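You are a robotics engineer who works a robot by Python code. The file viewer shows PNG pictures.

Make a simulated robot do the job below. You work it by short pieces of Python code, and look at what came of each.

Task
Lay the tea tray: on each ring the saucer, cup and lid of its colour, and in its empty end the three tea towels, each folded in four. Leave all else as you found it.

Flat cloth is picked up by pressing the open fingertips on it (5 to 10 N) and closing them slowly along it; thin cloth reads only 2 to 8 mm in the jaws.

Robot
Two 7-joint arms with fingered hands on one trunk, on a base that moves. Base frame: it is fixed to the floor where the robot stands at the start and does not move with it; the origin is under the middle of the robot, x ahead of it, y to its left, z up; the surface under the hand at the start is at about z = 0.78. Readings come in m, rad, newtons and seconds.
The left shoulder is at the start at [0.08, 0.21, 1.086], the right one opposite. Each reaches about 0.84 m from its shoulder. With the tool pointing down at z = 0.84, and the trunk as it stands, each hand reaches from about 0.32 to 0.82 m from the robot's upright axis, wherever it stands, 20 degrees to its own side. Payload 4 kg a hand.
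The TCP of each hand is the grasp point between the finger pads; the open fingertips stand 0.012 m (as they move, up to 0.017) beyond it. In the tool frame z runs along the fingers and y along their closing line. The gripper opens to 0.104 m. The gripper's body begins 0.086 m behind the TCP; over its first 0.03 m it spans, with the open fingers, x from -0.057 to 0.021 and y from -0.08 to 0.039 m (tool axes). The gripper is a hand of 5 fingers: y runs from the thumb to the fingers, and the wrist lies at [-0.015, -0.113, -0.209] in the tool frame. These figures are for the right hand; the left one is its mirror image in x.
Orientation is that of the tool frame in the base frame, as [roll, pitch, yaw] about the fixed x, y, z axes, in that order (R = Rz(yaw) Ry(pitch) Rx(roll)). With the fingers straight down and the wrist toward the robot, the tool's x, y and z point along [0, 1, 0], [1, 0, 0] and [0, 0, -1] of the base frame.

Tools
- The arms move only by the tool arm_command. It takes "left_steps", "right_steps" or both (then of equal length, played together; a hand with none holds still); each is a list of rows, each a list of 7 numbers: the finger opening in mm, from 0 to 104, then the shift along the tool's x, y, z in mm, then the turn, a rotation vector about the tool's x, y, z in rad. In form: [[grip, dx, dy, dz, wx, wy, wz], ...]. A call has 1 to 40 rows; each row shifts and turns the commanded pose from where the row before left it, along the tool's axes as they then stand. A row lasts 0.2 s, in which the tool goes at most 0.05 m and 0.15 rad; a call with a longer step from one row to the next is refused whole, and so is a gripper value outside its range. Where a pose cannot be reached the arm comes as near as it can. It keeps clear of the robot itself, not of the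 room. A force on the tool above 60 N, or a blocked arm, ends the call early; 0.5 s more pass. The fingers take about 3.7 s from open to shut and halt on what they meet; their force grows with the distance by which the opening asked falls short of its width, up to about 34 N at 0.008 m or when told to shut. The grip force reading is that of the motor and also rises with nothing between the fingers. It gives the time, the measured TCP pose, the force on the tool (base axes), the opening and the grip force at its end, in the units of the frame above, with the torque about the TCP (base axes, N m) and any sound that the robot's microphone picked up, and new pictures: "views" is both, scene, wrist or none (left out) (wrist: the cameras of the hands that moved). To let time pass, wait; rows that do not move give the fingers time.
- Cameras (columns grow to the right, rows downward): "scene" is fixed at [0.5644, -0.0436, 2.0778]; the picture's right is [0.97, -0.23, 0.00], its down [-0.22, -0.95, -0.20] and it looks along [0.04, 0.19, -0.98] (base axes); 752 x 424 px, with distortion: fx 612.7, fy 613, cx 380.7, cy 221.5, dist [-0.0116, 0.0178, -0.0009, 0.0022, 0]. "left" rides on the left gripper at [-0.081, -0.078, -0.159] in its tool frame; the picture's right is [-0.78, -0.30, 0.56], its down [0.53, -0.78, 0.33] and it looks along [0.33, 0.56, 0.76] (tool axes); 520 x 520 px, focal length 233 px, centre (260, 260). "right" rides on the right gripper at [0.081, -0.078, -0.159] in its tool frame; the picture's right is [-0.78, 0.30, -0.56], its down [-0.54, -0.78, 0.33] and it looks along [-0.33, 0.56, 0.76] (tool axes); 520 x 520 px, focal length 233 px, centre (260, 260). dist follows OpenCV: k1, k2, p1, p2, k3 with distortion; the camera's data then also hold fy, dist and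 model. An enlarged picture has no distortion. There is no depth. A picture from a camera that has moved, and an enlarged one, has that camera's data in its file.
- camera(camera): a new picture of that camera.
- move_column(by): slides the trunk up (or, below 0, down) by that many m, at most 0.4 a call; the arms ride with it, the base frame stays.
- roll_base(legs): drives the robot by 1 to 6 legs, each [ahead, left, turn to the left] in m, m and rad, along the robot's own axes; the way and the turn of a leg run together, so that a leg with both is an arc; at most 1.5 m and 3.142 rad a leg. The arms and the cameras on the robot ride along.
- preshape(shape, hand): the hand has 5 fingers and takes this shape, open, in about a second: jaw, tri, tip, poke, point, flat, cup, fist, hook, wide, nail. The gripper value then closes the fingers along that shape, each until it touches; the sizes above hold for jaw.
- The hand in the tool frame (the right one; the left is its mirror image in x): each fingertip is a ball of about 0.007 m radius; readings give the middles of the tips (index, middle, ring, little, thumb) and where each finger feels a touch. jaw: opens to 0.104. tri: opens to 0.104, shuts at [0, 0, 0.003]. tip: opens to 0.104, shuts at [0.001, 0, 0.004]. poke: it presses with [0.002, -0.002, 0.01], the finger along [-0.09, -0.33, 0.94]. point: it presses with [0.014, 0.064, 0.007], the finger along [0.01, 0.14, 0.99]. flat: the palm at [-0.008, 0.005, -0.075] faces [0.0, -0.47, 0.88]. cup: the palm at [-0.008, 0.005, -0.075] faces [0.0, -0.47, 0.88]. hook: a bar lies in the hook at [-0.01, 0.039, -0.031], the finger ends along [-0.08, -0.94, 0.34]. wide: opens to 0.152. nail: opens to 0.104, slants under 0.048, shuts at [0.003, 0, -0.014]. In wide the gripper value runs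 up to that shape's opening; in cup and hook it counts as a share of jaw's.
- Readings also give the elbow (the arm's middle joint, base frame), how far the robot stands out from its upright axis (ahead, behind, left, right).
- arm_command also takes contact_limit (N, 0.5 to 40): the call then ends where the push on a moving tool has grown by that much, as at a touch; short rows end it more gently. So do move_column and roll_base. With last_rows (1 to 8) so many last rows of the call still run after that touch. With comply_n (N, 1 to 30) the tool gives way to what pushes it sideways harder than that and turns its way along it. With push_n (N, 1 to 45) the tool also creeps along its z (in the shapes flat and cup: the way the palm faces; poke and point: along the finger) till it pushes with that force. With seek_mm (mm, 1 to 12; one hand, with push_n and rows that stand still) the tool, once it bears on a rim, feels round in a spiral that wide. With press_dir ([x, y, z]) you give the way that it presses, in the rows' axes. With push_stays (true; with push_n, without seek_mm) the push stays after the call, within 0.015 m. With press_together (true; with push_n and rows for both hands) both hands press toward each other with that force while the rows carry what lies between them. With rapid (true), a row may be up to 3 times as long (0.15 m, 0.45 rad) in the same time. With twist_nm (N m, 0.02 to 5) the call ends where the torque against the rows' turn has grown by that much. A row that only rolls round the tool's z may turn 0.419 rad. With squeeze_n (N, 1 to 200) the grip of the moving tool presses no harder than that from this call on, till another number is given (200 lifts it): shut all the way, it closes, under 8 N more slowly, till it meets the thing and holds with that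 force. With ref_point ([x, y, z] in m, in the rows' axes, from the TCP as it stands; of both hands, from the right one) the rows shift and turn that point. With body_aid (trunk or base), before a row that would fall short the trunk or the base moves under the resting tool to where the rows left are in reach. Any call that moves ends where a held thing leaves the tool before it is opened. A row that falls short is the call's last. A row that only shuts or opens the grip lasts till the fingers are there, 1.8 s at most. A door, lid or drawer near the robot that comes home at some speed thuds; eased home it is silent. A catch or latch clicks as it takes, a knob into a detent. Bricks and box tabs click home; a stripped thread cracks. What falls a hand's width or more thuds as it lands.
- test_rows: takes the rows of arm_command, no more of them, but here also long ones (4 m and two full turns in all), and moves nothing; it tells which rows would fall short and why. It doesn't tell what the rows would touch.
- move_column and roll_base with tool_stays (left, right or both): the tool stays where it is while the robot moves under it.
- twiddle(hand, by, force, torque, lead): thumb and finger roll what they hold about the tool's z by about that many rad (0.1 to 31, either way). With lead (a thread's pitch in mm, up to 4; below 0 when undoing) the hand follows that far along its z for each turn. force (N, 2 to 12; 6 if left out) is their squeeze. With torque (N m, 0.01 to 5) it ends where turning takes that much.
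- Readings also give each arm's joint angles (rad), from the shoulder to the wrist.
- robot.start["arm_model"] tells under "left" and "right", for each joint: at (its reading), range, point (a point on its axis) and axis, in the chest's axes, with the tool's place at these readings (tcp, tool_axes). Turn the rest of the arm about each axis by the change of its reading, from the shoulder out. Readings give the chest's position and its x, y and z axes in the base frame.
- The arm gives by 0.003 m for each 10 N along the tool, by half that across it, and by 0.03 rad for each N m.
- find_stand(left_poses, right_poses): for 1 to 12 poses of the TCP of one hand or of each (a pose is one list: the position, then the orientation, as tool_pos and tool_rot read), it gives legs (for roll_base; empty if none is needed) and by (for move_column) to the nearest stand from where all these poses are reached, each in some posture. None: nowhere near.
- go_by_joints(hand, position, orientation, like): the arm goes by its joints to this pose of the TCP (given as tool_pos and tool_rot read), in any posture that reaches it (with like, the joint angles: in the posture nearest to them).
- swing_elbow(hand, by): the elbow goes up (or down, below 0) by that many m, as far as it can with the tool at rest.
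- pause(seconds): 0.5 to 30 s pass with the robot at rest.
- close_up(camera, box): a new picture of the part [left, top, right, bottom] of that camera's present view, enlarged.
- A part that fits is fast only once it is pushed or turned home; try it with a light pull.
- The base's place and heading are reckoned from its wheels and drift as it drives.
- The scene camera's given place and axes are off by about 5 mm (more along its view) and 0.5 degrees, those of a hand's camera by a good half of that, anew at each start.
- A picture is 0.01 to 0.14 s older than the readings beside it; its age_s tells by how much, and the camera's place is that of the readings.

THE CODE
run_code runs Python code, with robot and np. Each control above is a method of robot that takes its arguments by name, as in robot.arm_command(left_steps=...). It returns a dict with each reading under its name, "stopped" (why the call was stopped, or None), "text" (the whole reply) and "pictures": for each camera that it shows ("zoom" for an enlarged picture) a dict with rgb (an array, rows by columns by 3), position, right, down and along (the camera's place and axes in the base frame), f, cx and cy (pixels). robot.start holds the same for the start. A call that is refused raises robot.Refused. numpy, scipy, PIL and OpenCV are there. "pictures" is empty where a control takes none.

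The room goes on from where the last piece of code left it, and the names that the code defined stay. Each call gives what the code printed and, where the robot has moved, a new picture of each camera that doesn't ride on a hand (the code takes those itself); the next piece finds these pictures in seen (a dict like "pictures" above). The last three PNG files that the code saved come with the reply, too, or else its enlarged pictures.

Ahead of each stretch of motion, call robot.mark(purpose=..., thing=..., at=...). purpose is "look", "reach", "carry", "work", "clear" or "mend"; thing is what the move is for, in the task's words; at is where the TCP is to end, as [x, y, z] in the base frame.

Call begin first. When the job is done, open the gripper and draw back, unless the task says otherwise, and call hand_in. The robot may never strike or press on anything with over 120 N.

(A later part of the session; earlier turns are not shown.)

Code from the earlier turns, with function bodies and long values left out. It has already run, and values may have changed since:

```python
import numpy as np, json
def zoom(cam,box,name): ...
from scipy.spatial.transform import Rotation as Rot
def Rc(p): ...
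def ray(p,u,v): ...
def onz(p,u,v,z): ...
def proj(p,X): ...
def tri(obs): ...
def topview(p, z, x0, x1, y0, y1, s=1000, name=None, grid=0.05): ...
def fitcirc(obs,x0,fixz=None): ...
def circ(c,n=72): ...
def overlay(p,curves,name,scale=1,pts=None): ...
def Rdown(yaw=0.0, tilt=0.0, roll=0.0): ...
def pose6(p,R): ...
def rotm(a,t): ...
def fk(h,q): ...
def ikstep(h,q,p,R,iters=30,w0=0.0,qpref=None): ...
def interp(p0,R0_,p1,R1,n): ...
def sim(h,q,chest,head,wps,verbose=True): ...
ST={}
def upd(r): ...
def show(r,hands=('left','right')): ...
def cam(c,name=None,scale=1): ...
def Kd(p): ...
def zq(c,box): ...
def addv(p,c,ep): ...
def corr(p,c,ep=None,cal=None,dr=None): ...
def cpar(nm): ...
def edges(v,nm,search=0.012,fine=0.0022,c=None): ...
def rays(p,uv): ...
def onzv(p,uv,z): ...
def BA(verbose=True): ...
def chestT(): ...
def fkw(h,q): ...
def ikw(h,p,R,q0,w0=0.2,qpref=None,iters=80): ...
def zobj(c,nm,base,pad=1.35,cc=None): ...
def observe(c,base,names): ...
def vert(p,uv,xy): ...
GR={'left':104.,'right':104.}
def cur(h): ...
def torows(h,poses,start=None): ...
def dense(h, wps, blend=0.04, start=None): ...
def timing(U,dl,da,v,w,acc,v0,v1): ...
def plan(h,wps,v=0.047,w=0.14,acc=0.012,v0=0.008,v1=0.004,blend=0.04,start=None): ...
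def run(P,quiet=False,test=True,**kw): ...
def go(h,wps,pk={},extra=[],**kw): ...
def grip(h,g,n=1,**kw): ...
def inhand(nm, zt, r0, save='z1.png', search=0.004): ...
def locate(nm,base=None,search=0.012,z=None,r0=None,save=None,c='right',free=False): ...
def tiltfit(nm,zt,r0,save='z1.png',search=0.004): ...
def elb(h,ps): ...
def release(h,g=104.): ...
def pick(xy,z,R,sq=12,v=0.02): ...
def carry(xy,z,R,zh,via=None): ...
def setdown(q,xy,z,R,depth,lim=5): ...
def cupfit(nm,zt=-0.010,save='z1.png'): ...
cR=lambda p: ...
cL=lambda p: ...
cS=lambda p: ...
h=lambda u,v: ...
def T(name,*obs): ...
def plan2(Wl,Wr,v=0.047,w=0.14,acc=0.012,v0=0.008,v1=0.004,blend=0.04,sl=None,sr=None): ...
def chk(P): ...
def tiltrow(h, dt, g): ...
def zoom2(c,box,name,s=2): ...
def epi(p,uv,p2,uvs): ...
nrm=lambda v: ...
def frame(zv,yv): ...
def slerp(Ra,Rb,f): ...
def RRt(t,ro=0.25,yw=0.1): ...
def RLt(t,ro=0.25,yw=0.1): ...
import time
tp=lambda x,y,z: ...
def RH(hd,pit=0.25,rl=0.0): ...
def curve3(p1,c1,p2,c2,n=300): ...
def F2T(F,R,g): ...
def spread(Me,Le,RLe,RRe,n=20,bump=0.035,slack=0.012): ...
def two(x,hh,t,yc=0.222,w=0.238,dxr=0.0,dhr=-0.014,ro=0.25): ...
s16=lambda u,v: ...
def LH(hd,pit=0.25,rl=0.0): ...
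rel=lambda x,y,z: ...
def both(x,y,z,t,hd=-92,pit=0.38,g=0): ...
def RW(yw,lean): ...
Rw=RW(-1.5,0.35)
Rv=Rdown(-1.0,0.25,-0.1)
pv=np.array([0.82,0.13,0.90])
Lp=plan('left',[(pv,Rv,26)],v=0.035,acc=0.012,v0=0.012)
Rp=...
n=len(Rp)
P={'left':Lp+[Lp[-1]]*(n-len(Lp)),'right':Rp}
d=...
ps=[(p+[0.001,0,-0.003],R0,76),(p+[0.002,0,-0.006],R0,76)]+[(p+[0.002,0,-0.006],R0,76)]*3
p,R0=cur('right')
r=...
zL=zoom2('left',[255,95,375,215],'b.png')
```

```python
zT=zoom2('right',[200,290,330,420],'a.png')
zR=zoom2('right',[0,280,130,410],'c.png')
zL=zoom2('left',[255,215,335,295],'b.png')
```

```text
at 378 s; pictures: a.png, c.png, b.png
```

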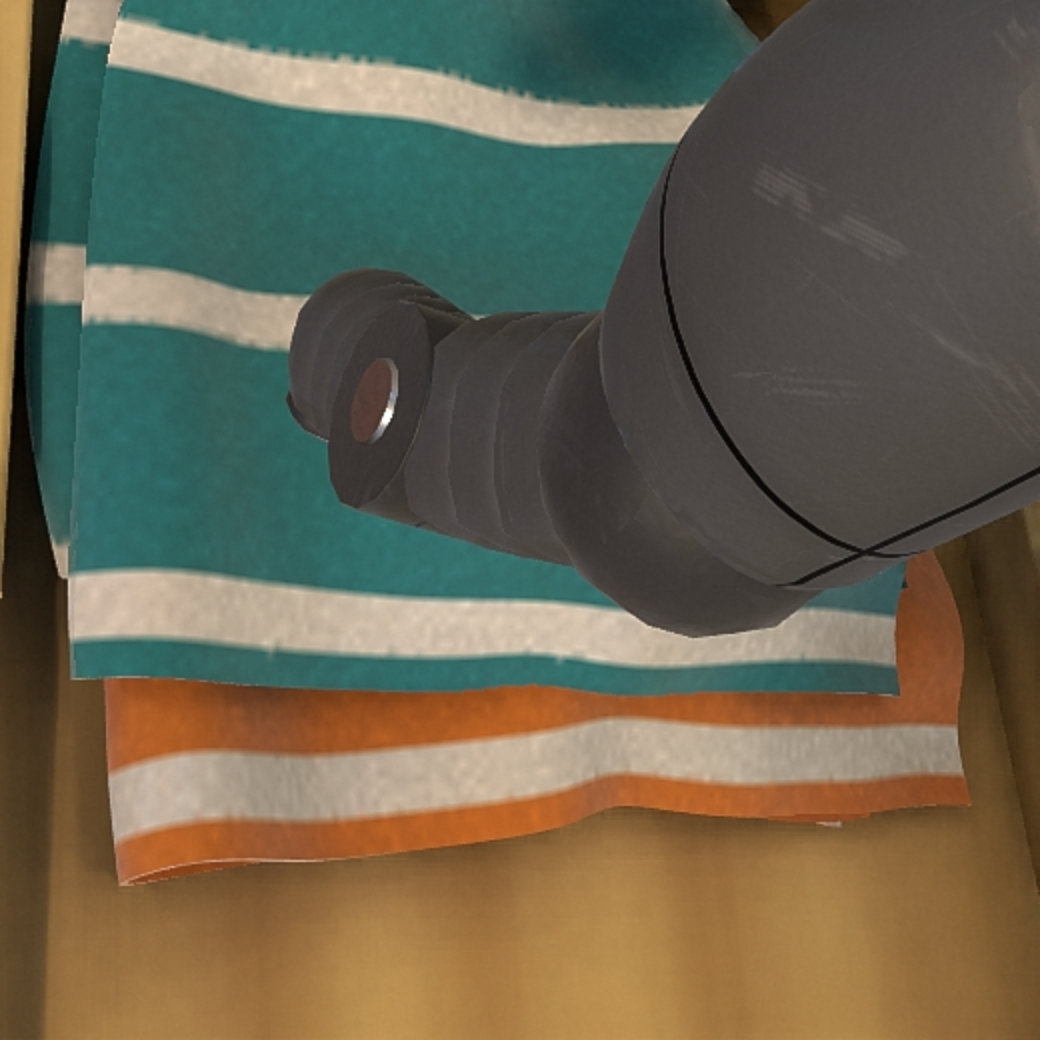

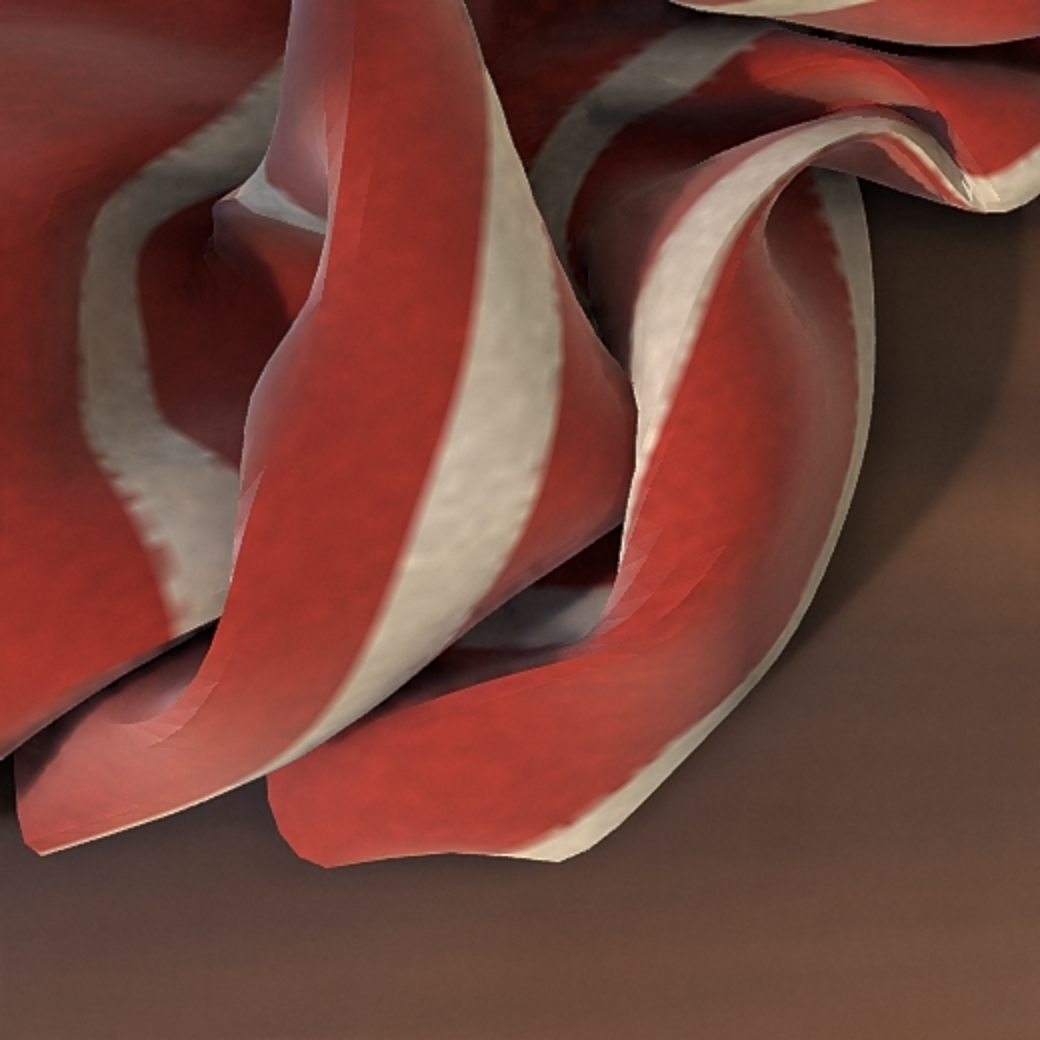

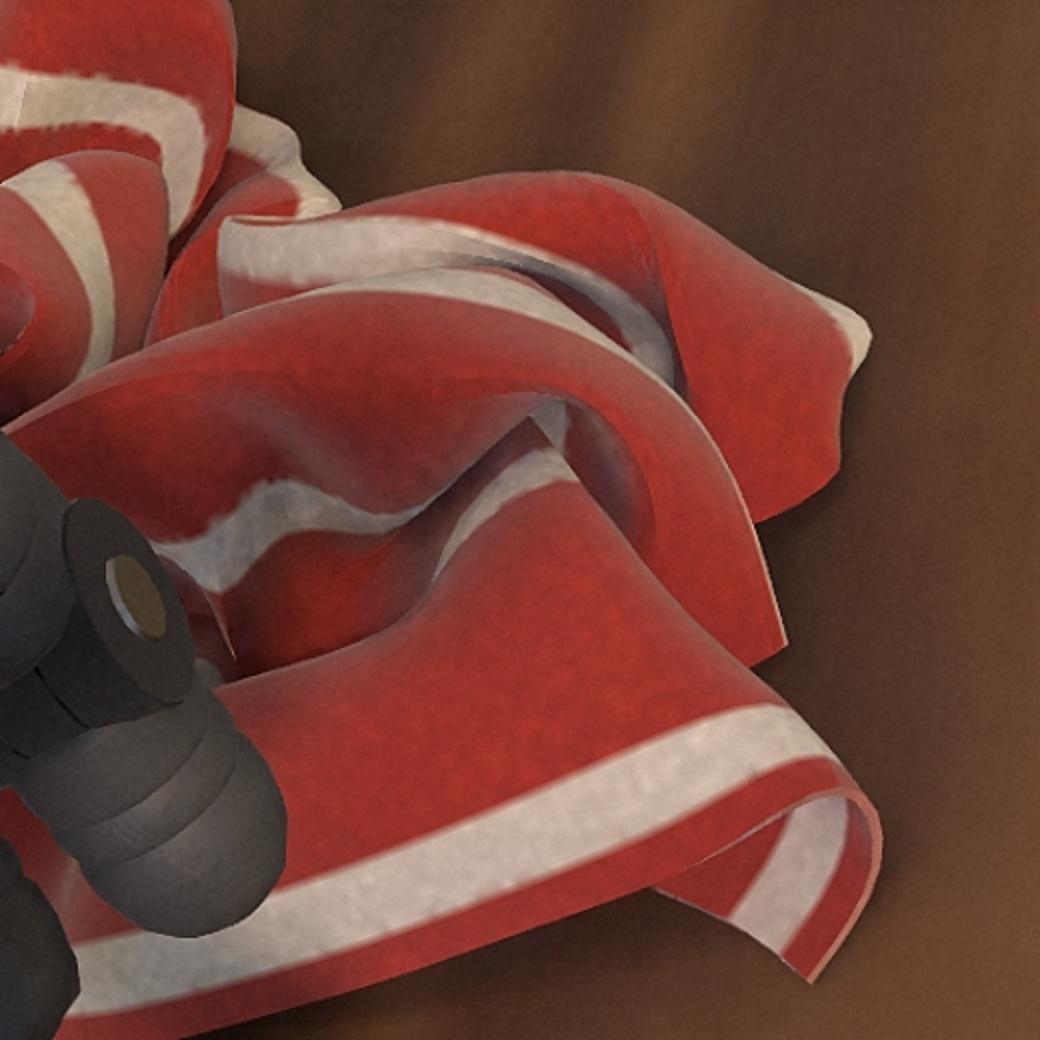

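```python
zS2=zoom2('scene',[495,258,555,302],'a.png',2)
tip=T('tip',(zL,h(812,983)),(zS2,h(326,297)))
T('stripe out',(zL,h(783,955)),(zS2,h(363,313)))
T('back',(zL,h(881,832)),(zS2,h(305,415)))
T('top edge',(zL,h(845,787)),(zS2,h(322,440)))
T('stripe a at ridge',(zL,h(838,760)),(zS2,h(357,463)))
T('stripe b at ridge',(zL,h(790,708)),(zS2,h(428,508)))
T('s5 at ridge',(zL,h(578,482)),(zS2,h(738,660)))
T('next nose',(zL,h(788,645)),(zS2,h(526,648)),(zR,h(42,854)))
print('edge B');curve3(zL,[(780,812),(700,862),(600,905),(450,958),(300,1005)],zS2,[(322,440),(437,337),(560,268),(700,190),(850,110),(1000,35),(1130,0)])
print('stripe inner');curve3(zL,[(700,725),(600,767),(450,835),(300,885)],zS2,[(428,508),(520,420),(640,315),(780,225),(930,150),(1060,103),(1200,103)])
```

```text
tip [0.8397 0.0495 0.782 ] [0.0001, 0.0001]
stripe out [0.8431 0.0468 0.783 ] [0.0001, 0.0001]
back [0.8318 0.0366 0.7905] [0.0004, 0.0004]
top edge [0.833  0.0337 0.7953] [0.0008, 0.0008]
stripe a at ridge [0.8355 0.0302 0.7946] [0.0001, 0.0001]
stripe b at ridge [0.8418 0.0237 0.795 ] [0.0002, 0.0002]
s5 at ridge [ 8.674e-01 -4.000e-04  8.064e-01] [0.0001, 0.0001]
next nose [0.8508 0.0077 0.7835] [0.0005, 0.0008, 0.0012]
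edge B
(780, 812) [380. 388.] [0.8397 0.0374 0.7964] 0.0001
(700, 862) [446. 332.] [0.8489 0.0419 0.794 ] 0.0000
(600, 905) [538. 280.] [0.861  0.0453 0.7912] 0.0001
(450, 958) [684. 199.] [0.8796 0.0505 0.7885] 0.0001
(300, 1005) [835. 118.] [0.8989 0.0556 0.7865] 0.0001
stripe inner
(700, 725) [493. 446.] [0.8494 0.0283 0.7995] 0.0000
(600, 767) [571. 375.] [0.8595 0.0338 0.8004] 0.0001
(450, 835) [700. 277.] [0.8764 0.0411 0.7993] 0.0001
(300, 885) [848. 191.] [0.895  0.0466 0.7981] 0.0000
at 378 s; pictures: a.png
```

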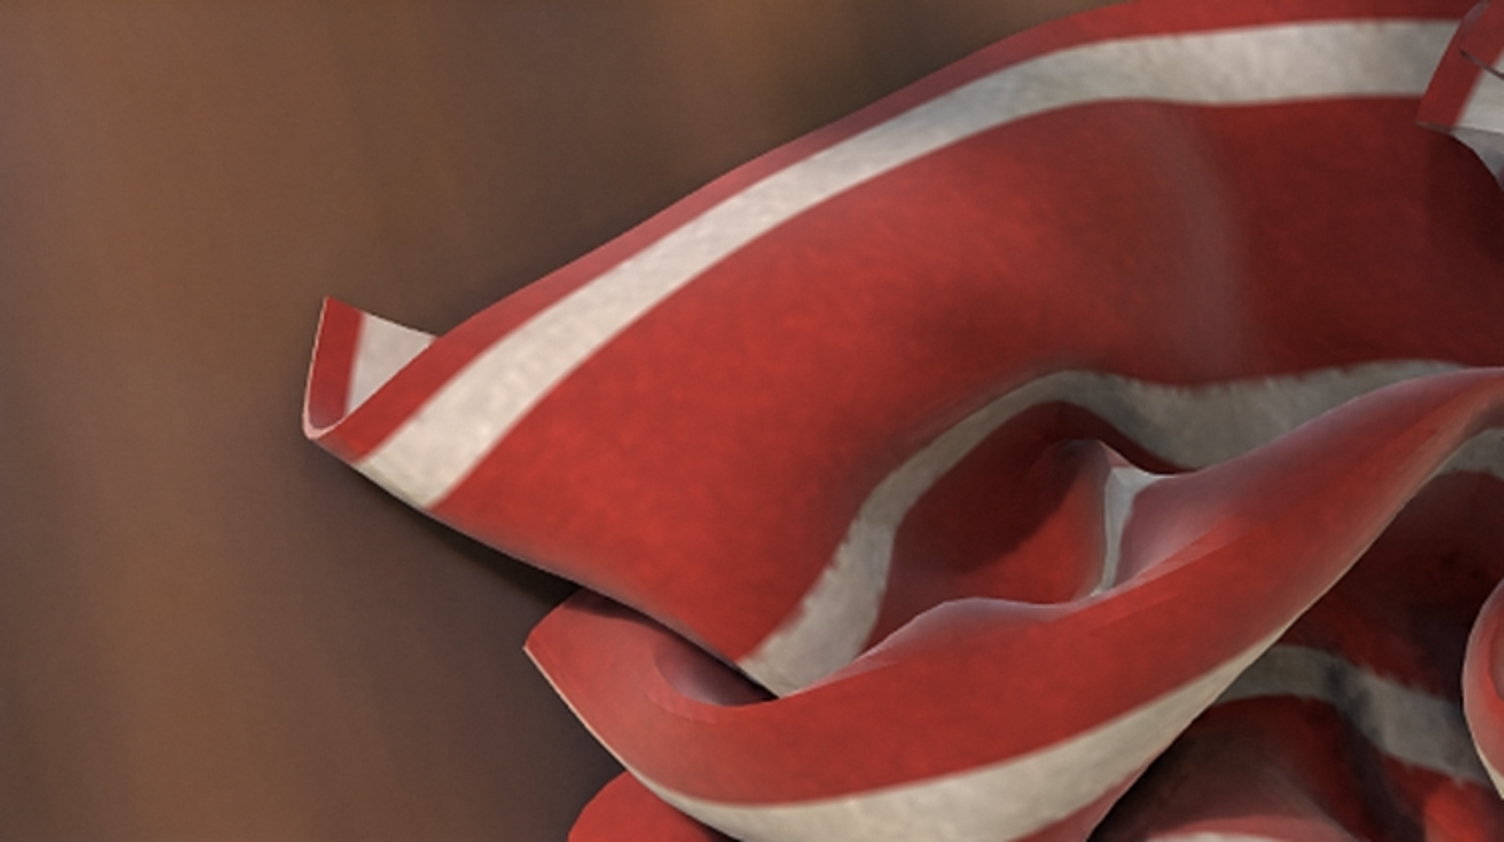

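```python
back=np.array([0.8420,0.0228,0]);nv=np.array([0.707,0.707,0])
Cg=back+nv*0.0085+[0,0,0.7985];Rg=Rdown(0.75,0.03,-0.03);print(Cg)
pl,Rl=cur('left');pr,Rr=cur('right')
Wl=[(Cg+[-0.003,0.012,0.05],slerp(Rl,Rg,0.93),26),(Cg+[0,0,0.022],Rg,26)]
Lp=plan('left',Wl,w=0.13,v1=0.004,blend=0.02);Rp=plan('right',[((0.885,-0.255,0.94),Rdown(-0.1,0.1,0.05),36)],v=0.02,acc=0.008)
P={'left':Lp,'right':Rp+[Rp[-1]]*(len(Lp)-len(Rp))};chk(P)
def pts(hh,p,R):
    s=1 if hh=='right' else -1
    return np.array([p+R@np.array([s*x,y,z]) for x,y,z in ((0,0,0),(0,0.04,-0.04),(-0.02,0,-0.1),(-0.015,-0.113,-0.209),(0.081,-0.078,-0.159),(-0.015,-0.06,-0.15))])
def gap(P): return min(np.linalg.norm(pts('left',*a_[:2])[:,None]-pts('right',*b_[:2])[None],axis=2).min() for a_,b_ in zip(P['left'],P['right']))
print('gap',gap(P))
```

```text
[0.8480095 0.0288095 0.7985   ]
17 rows: left hand would fall short: row 17 (row 17: joint 4 at its end (1 is at the shoulder); short by 0.005 m and 0.017 rad; the last pose is in reach with the trunk moved by -0.05 m; with body_aid the robot looks for a place from which the rows are in reach)
left elbow y 0.20..0.55 zmin 1.06 end [0.56 0.2  1.09] [-0.9   1.35 -1.25  0.05  0.57 -1.37  1.76] err 0.055
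right elbow y -0.30..-0.29 zmin 1.16 end [ 0.45 -0.3   1.16] [ 1.23  1.56 -1.66  1.27  1.51 -0.74  0.19] err 0.000
gap 0.14091384321571576
at 378 s; pictures: scene
```

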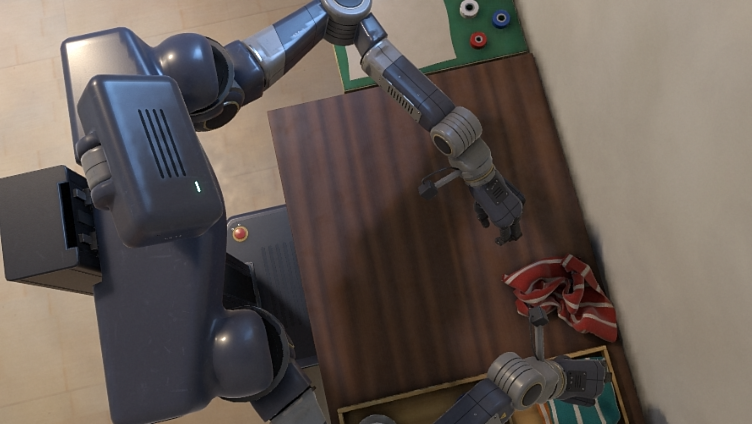

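```python
Cg=np.array([0.8495,0.0258,0.7975]);Rg=Rdown(0.58,0.03,-0.06)
Wl=[(Cg+[-0.003,0.012,0.055],slerp(Rl,Rg,0.93),25),(Cg+[0,0,0.027],Rg,25)]
Lp=plan('left',Wl,w=0.13,v1=0.004,blend=0.02)
P={'left':Lp,'right':Rp+[Rp[-1]]*(len(Lp)-len(Rp))}
chk({'left':Lp+[(Cg-[0,0,0.008],Rg,25)]});print('gap',gap(P))
robot.mark(purpose='reach',thing='red tea towel (corner)',at=Cg.round(3).tolist())
r=run(P)
zL=zoom2('left',[225,265,365,405],'b.png')
R=cam('right','r.png',2)
```

```text
17 rows: every row is in reach
left elbow y 0.24..0.55 zmin 1.06 end [0.59 0.24 1.06] [-0.73  1.24 -1.31  0.27  0.54 -1.33  1.77] err 0.000
gap 0.1387374709800003
t 382.0 stopped None
 left pos [0.85, 0.0255, 0.8237] rot [3.112, 0.061, 2.15] F [0.8, 1.0, 0.1] gap 0.0261 gf 0.1 elb [0.601, 0.253, 1.072] q [-0.672, 1.274, -1.283, 0.4, 0.506, -1.433, 1.765]
 right pos [0.8856, -0.255, 0.9397] rot [3.044, -0.047, 1.474] F [0.3, 0.0, -0.2] gap 0.0363 gf 0.0 elb [0.449, -0.295, 1.164] q [1.236, 1.56, -1.655, 1.271, 1.496, -0.744, 0.195]
 left joints allow a turn about the tool's z of: [2.269, -0.175]
 right joints allow a turn about the tool's z of: [2.269, -1.222]
at 382 s; pictures: scene, b.png, r.png
```

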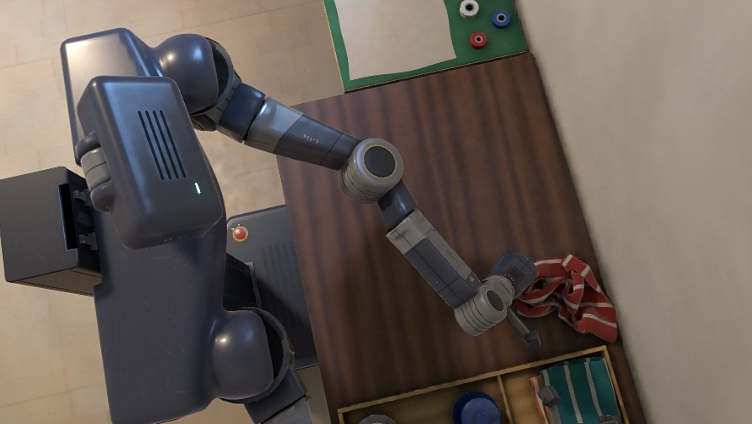

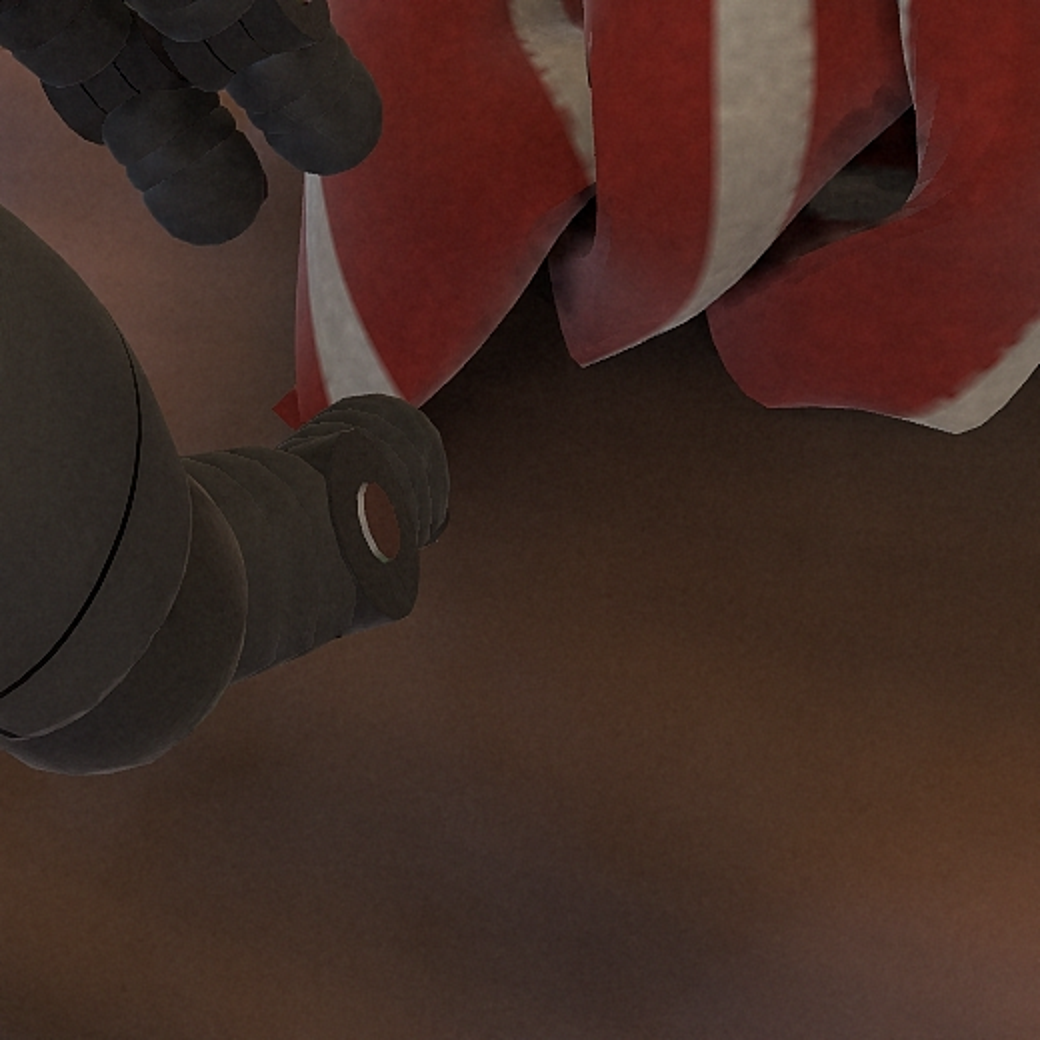

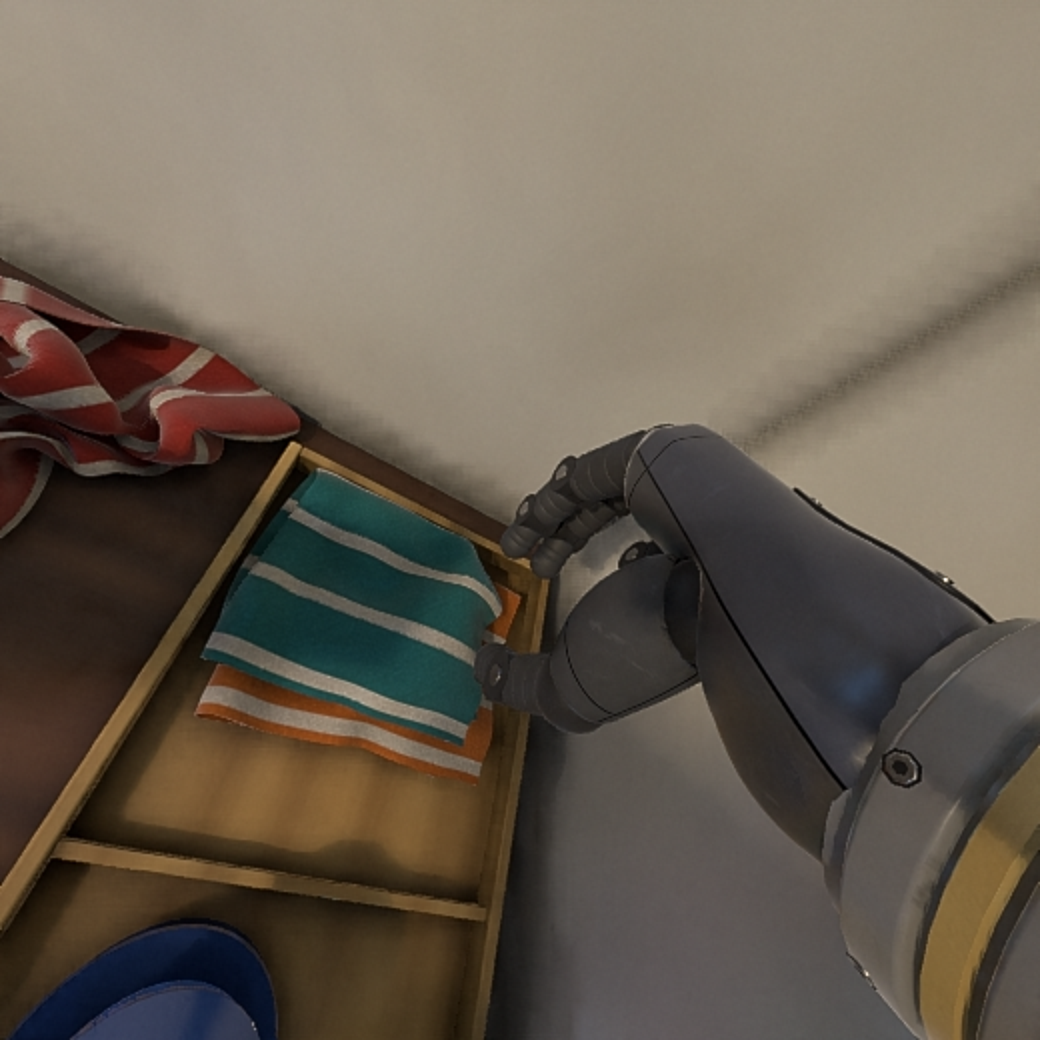

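```python
zR=zoom2('right',[185,245,285,345],'c.png')
zS=zoom2('scene',[520,335,640,424],'a.png',2)
zR2=zoom2('right',[90,215,290,415],'b.png')
```

```text
at 382 s; pictures: c.png, a.png, b.png
```

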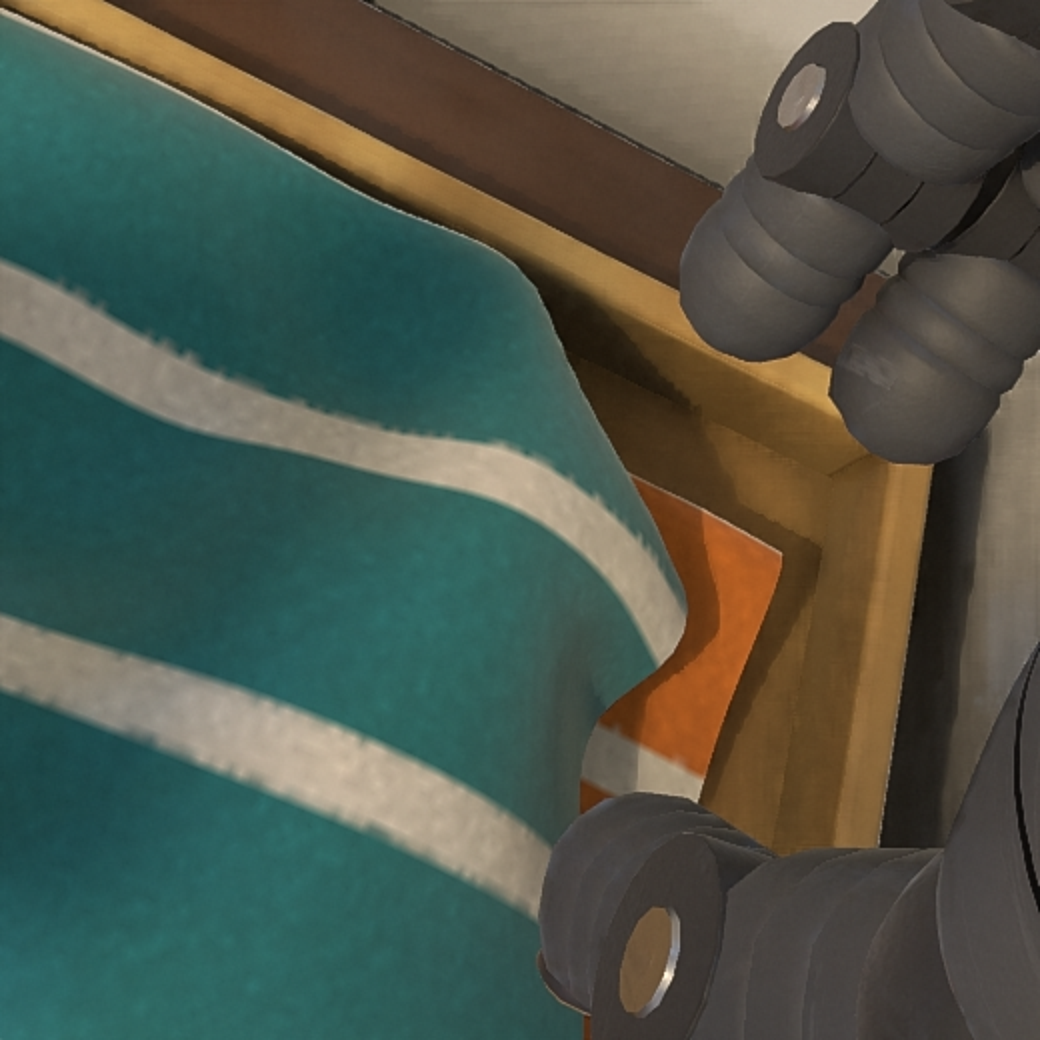

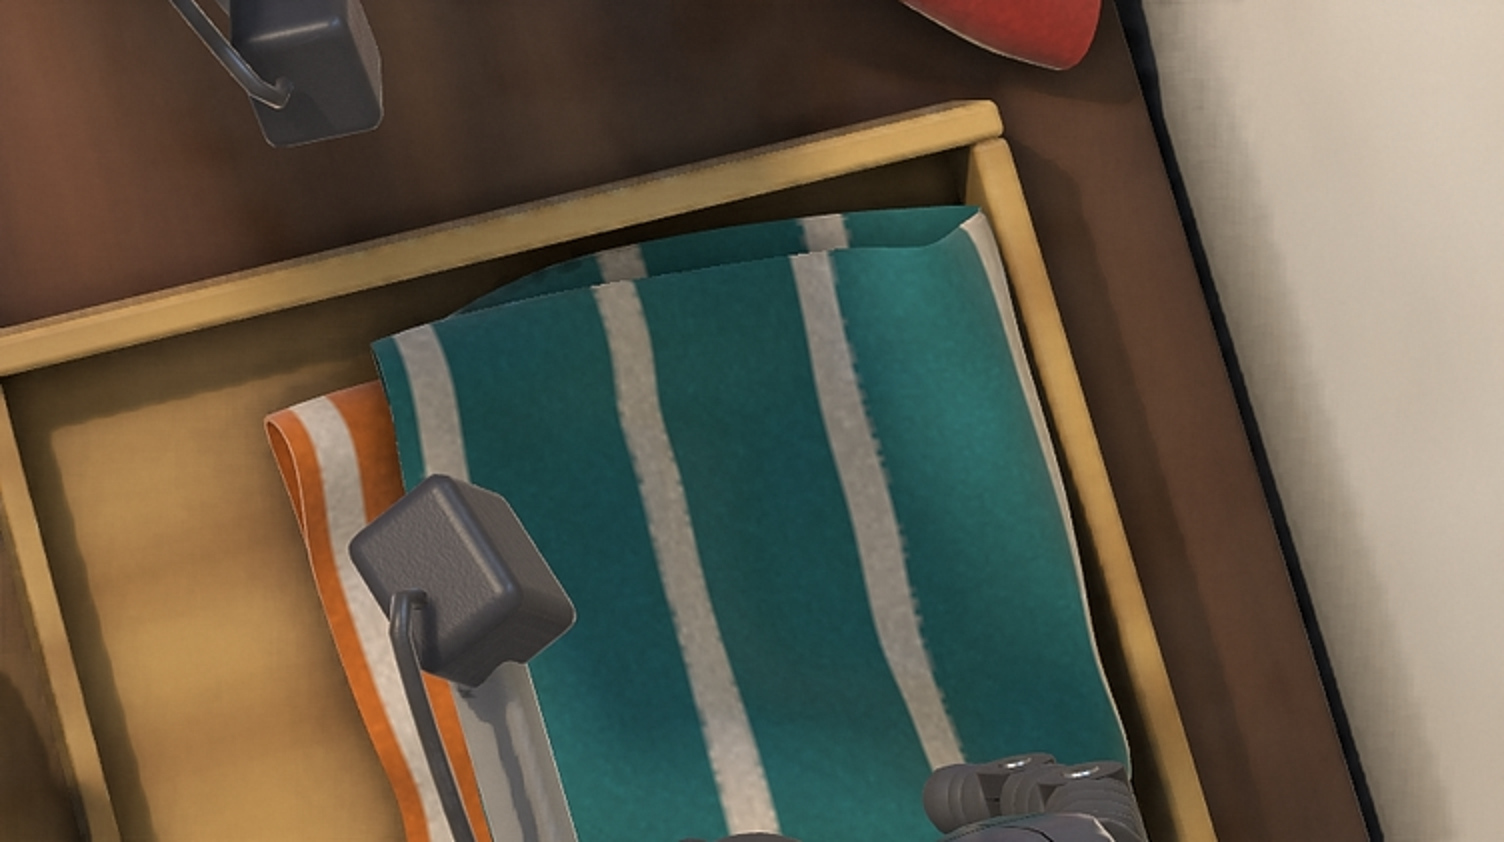

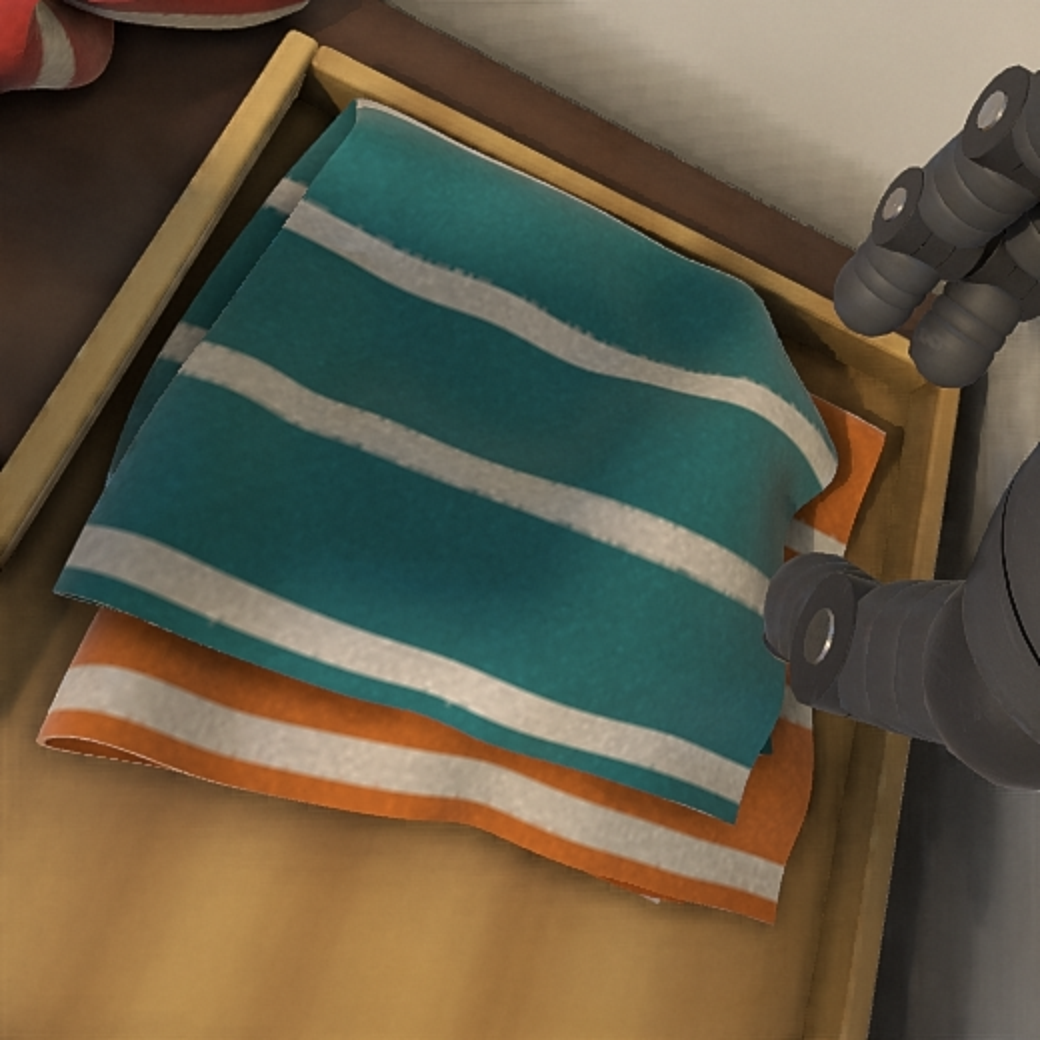

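```python
r=go('left',[(Cg,Rg,25)],pk=dict(v=0.01,acc=0.004,v0=0.006,v1=0.003),quiet=True)
r=upd(robot.arm_command(left_steps=[[25,0,0,0,0,0,0]]*6,push_n=8,squeeze_n=18));show(r,['left']);print(r['left_fingertips'])
zL=zoom2('left',[225,265,365,405],'b.png')
zS=zoom2('scene',[485,250,565,310],'a.png',2)
```

```text
t 385.5 stopped None
 left pos [0.8501, 0.0248, 0.7929] rot [3.11, 0.063, 2.148] F [-0.1, 1.8, 8.8] gap 0.0243 gf 0.2 elb [0.589, 0.241, 1.062] q [-0.735, 1.241, -1.271, 0.271, 0.494, -1.335, 1.766]
 left_mean force: [0.73, 1.38, 5.47]
 left_touch: [None, None, None, None, [-0.0031, -0.0232, 0.0119]]
 right_mean force: [0.16, -0.18, -0.18]
 left joints allow a turn about the tool's z of: [2.269, 0.0]
[[-0.0093, 0.0202, 0.0038], [0.0081, 0.0181, 0.0038], [0.0252, -0.0075, -0.0555], [0.0365, -0.0082, -0.0617], [-0.0009, -0.0196, 0.003]]
at 386 s; pictures: scene, b.png, a.png
```

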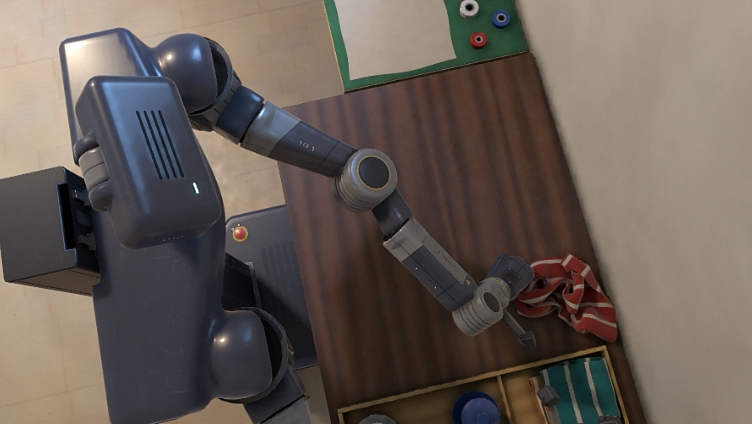

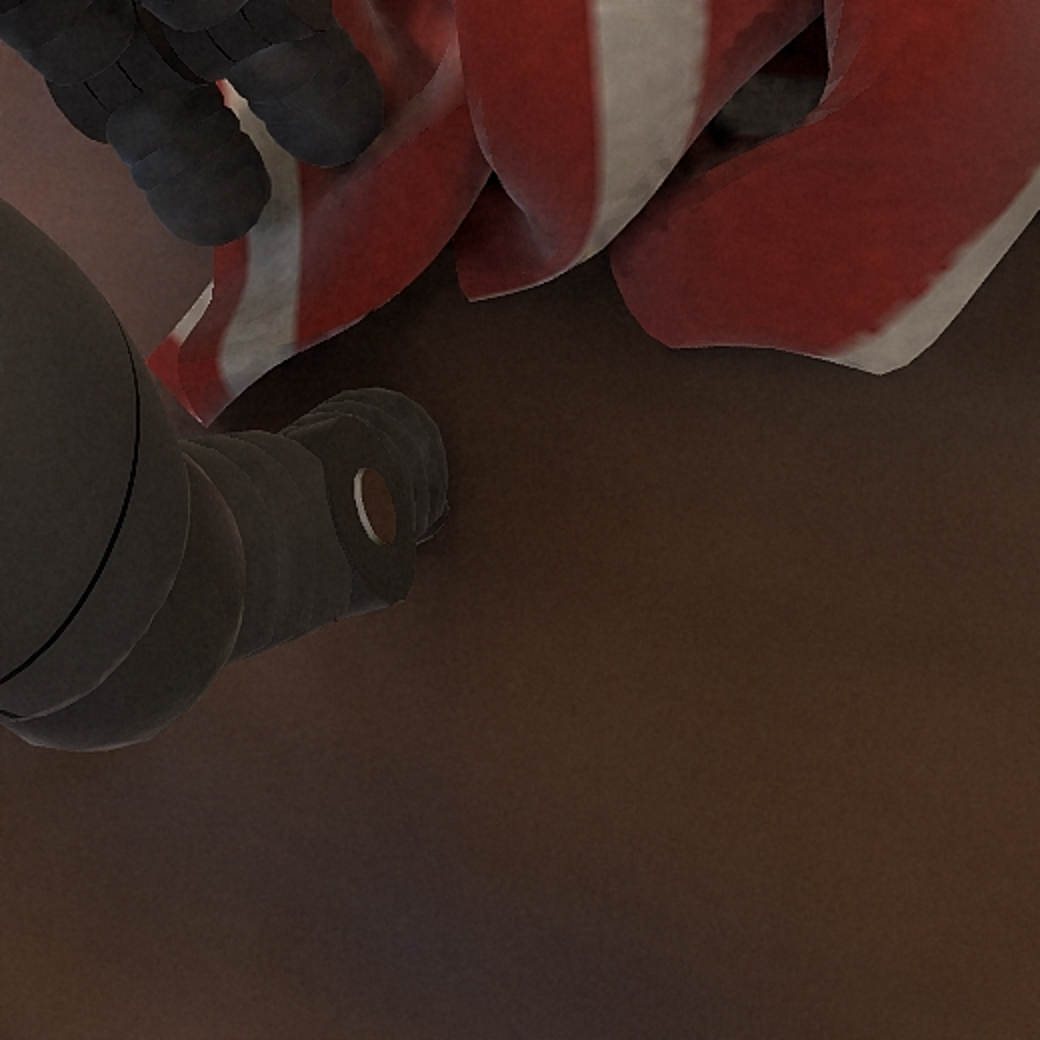

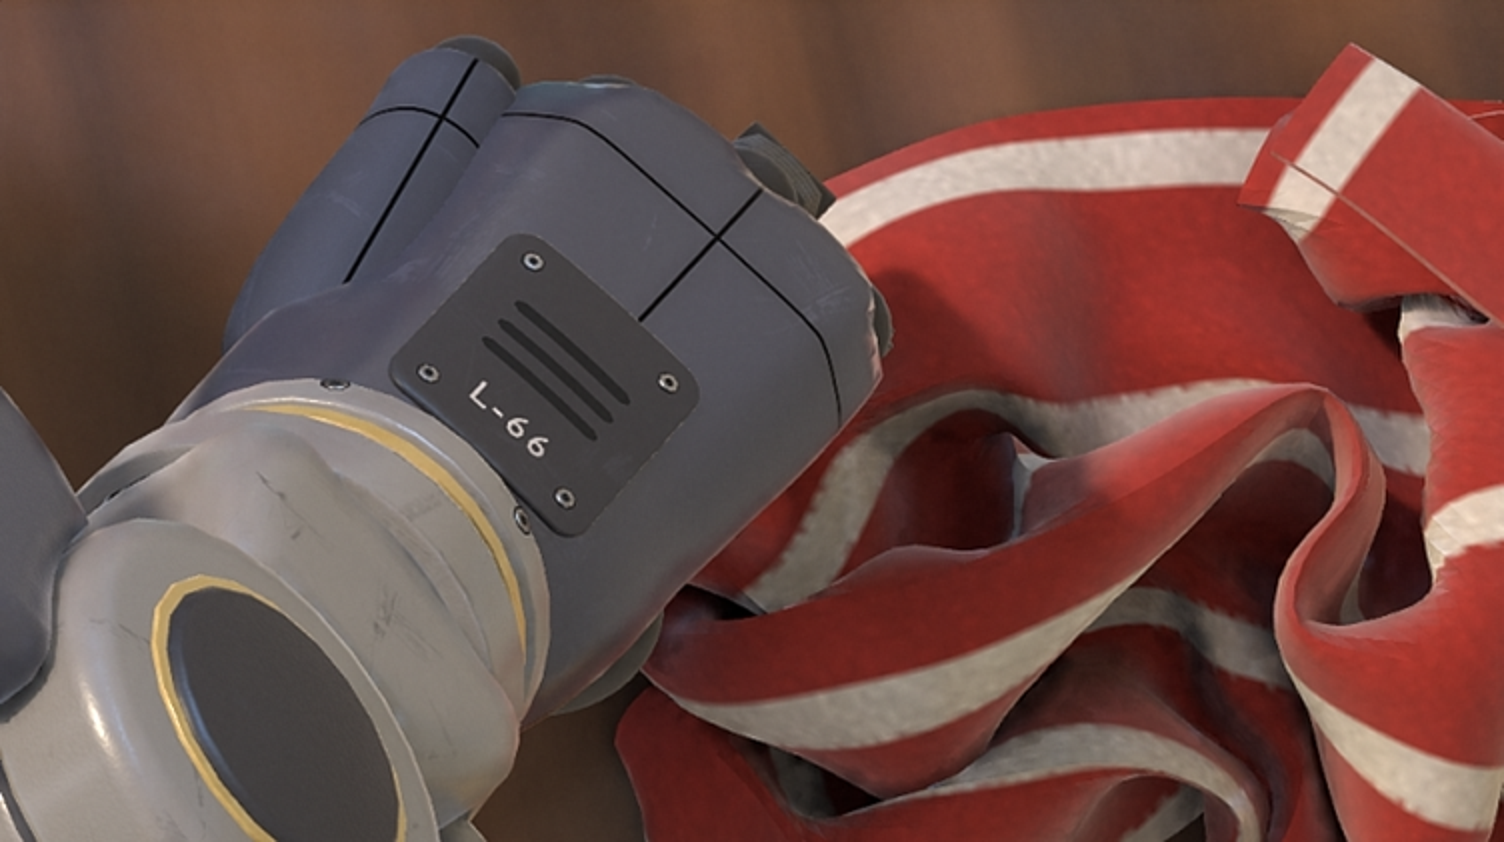

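```python
r=upd(robot.arm_command(left_steps=[[g,0,0,0,0,0,0] for g in (21,17,13,13)],push_n=8));GR['left']=13;print(r['left_fingertips'])
zL=zoom2('left',[225,250,365,390],'a.png')
r=grip('left',0,squeeze_n=18)
zL=zoom2('left',[225,250,365,390],'b.png')
```

```text
[[-0.0081, 0.0109, 0.004], [0.0085, 0.0103, 0.001], [0.0251, -0.006, -0.0625], [0.0374, -0.0075, -0.068], [-0.0008, -0.008, 0.0015]]
t 388.3 stopped None
 left pos [0.8512, 0.0243, 0.7913] rot [3.105, 0.063, 2.148] F [1.6, -0.4, 8.1] gap 0.0078 gf 18.1 elb [0.587, 0.239, 1.062] q [-0.742, 1.239, -1.271, 0.258, 0.49, -1.328, 1.768]
 left_mean force: [2.12, 0.45, 8.73]
 right_mean force: [0.77, -1.06, 0.1]
 left joints allow a turn about the tool's z of: [2.269, 0.0]
 tips [[-0.0072, 0.0084, 0.0026], [0.0087, 0.0094, 0.0018], [0.025, -0.006, -0.0641], [0.0374, -0.0054, -0.0695], [0.0001, -0.0037, 0.0017]]
at 388 s; pictures: scene, a.png, b.png
```

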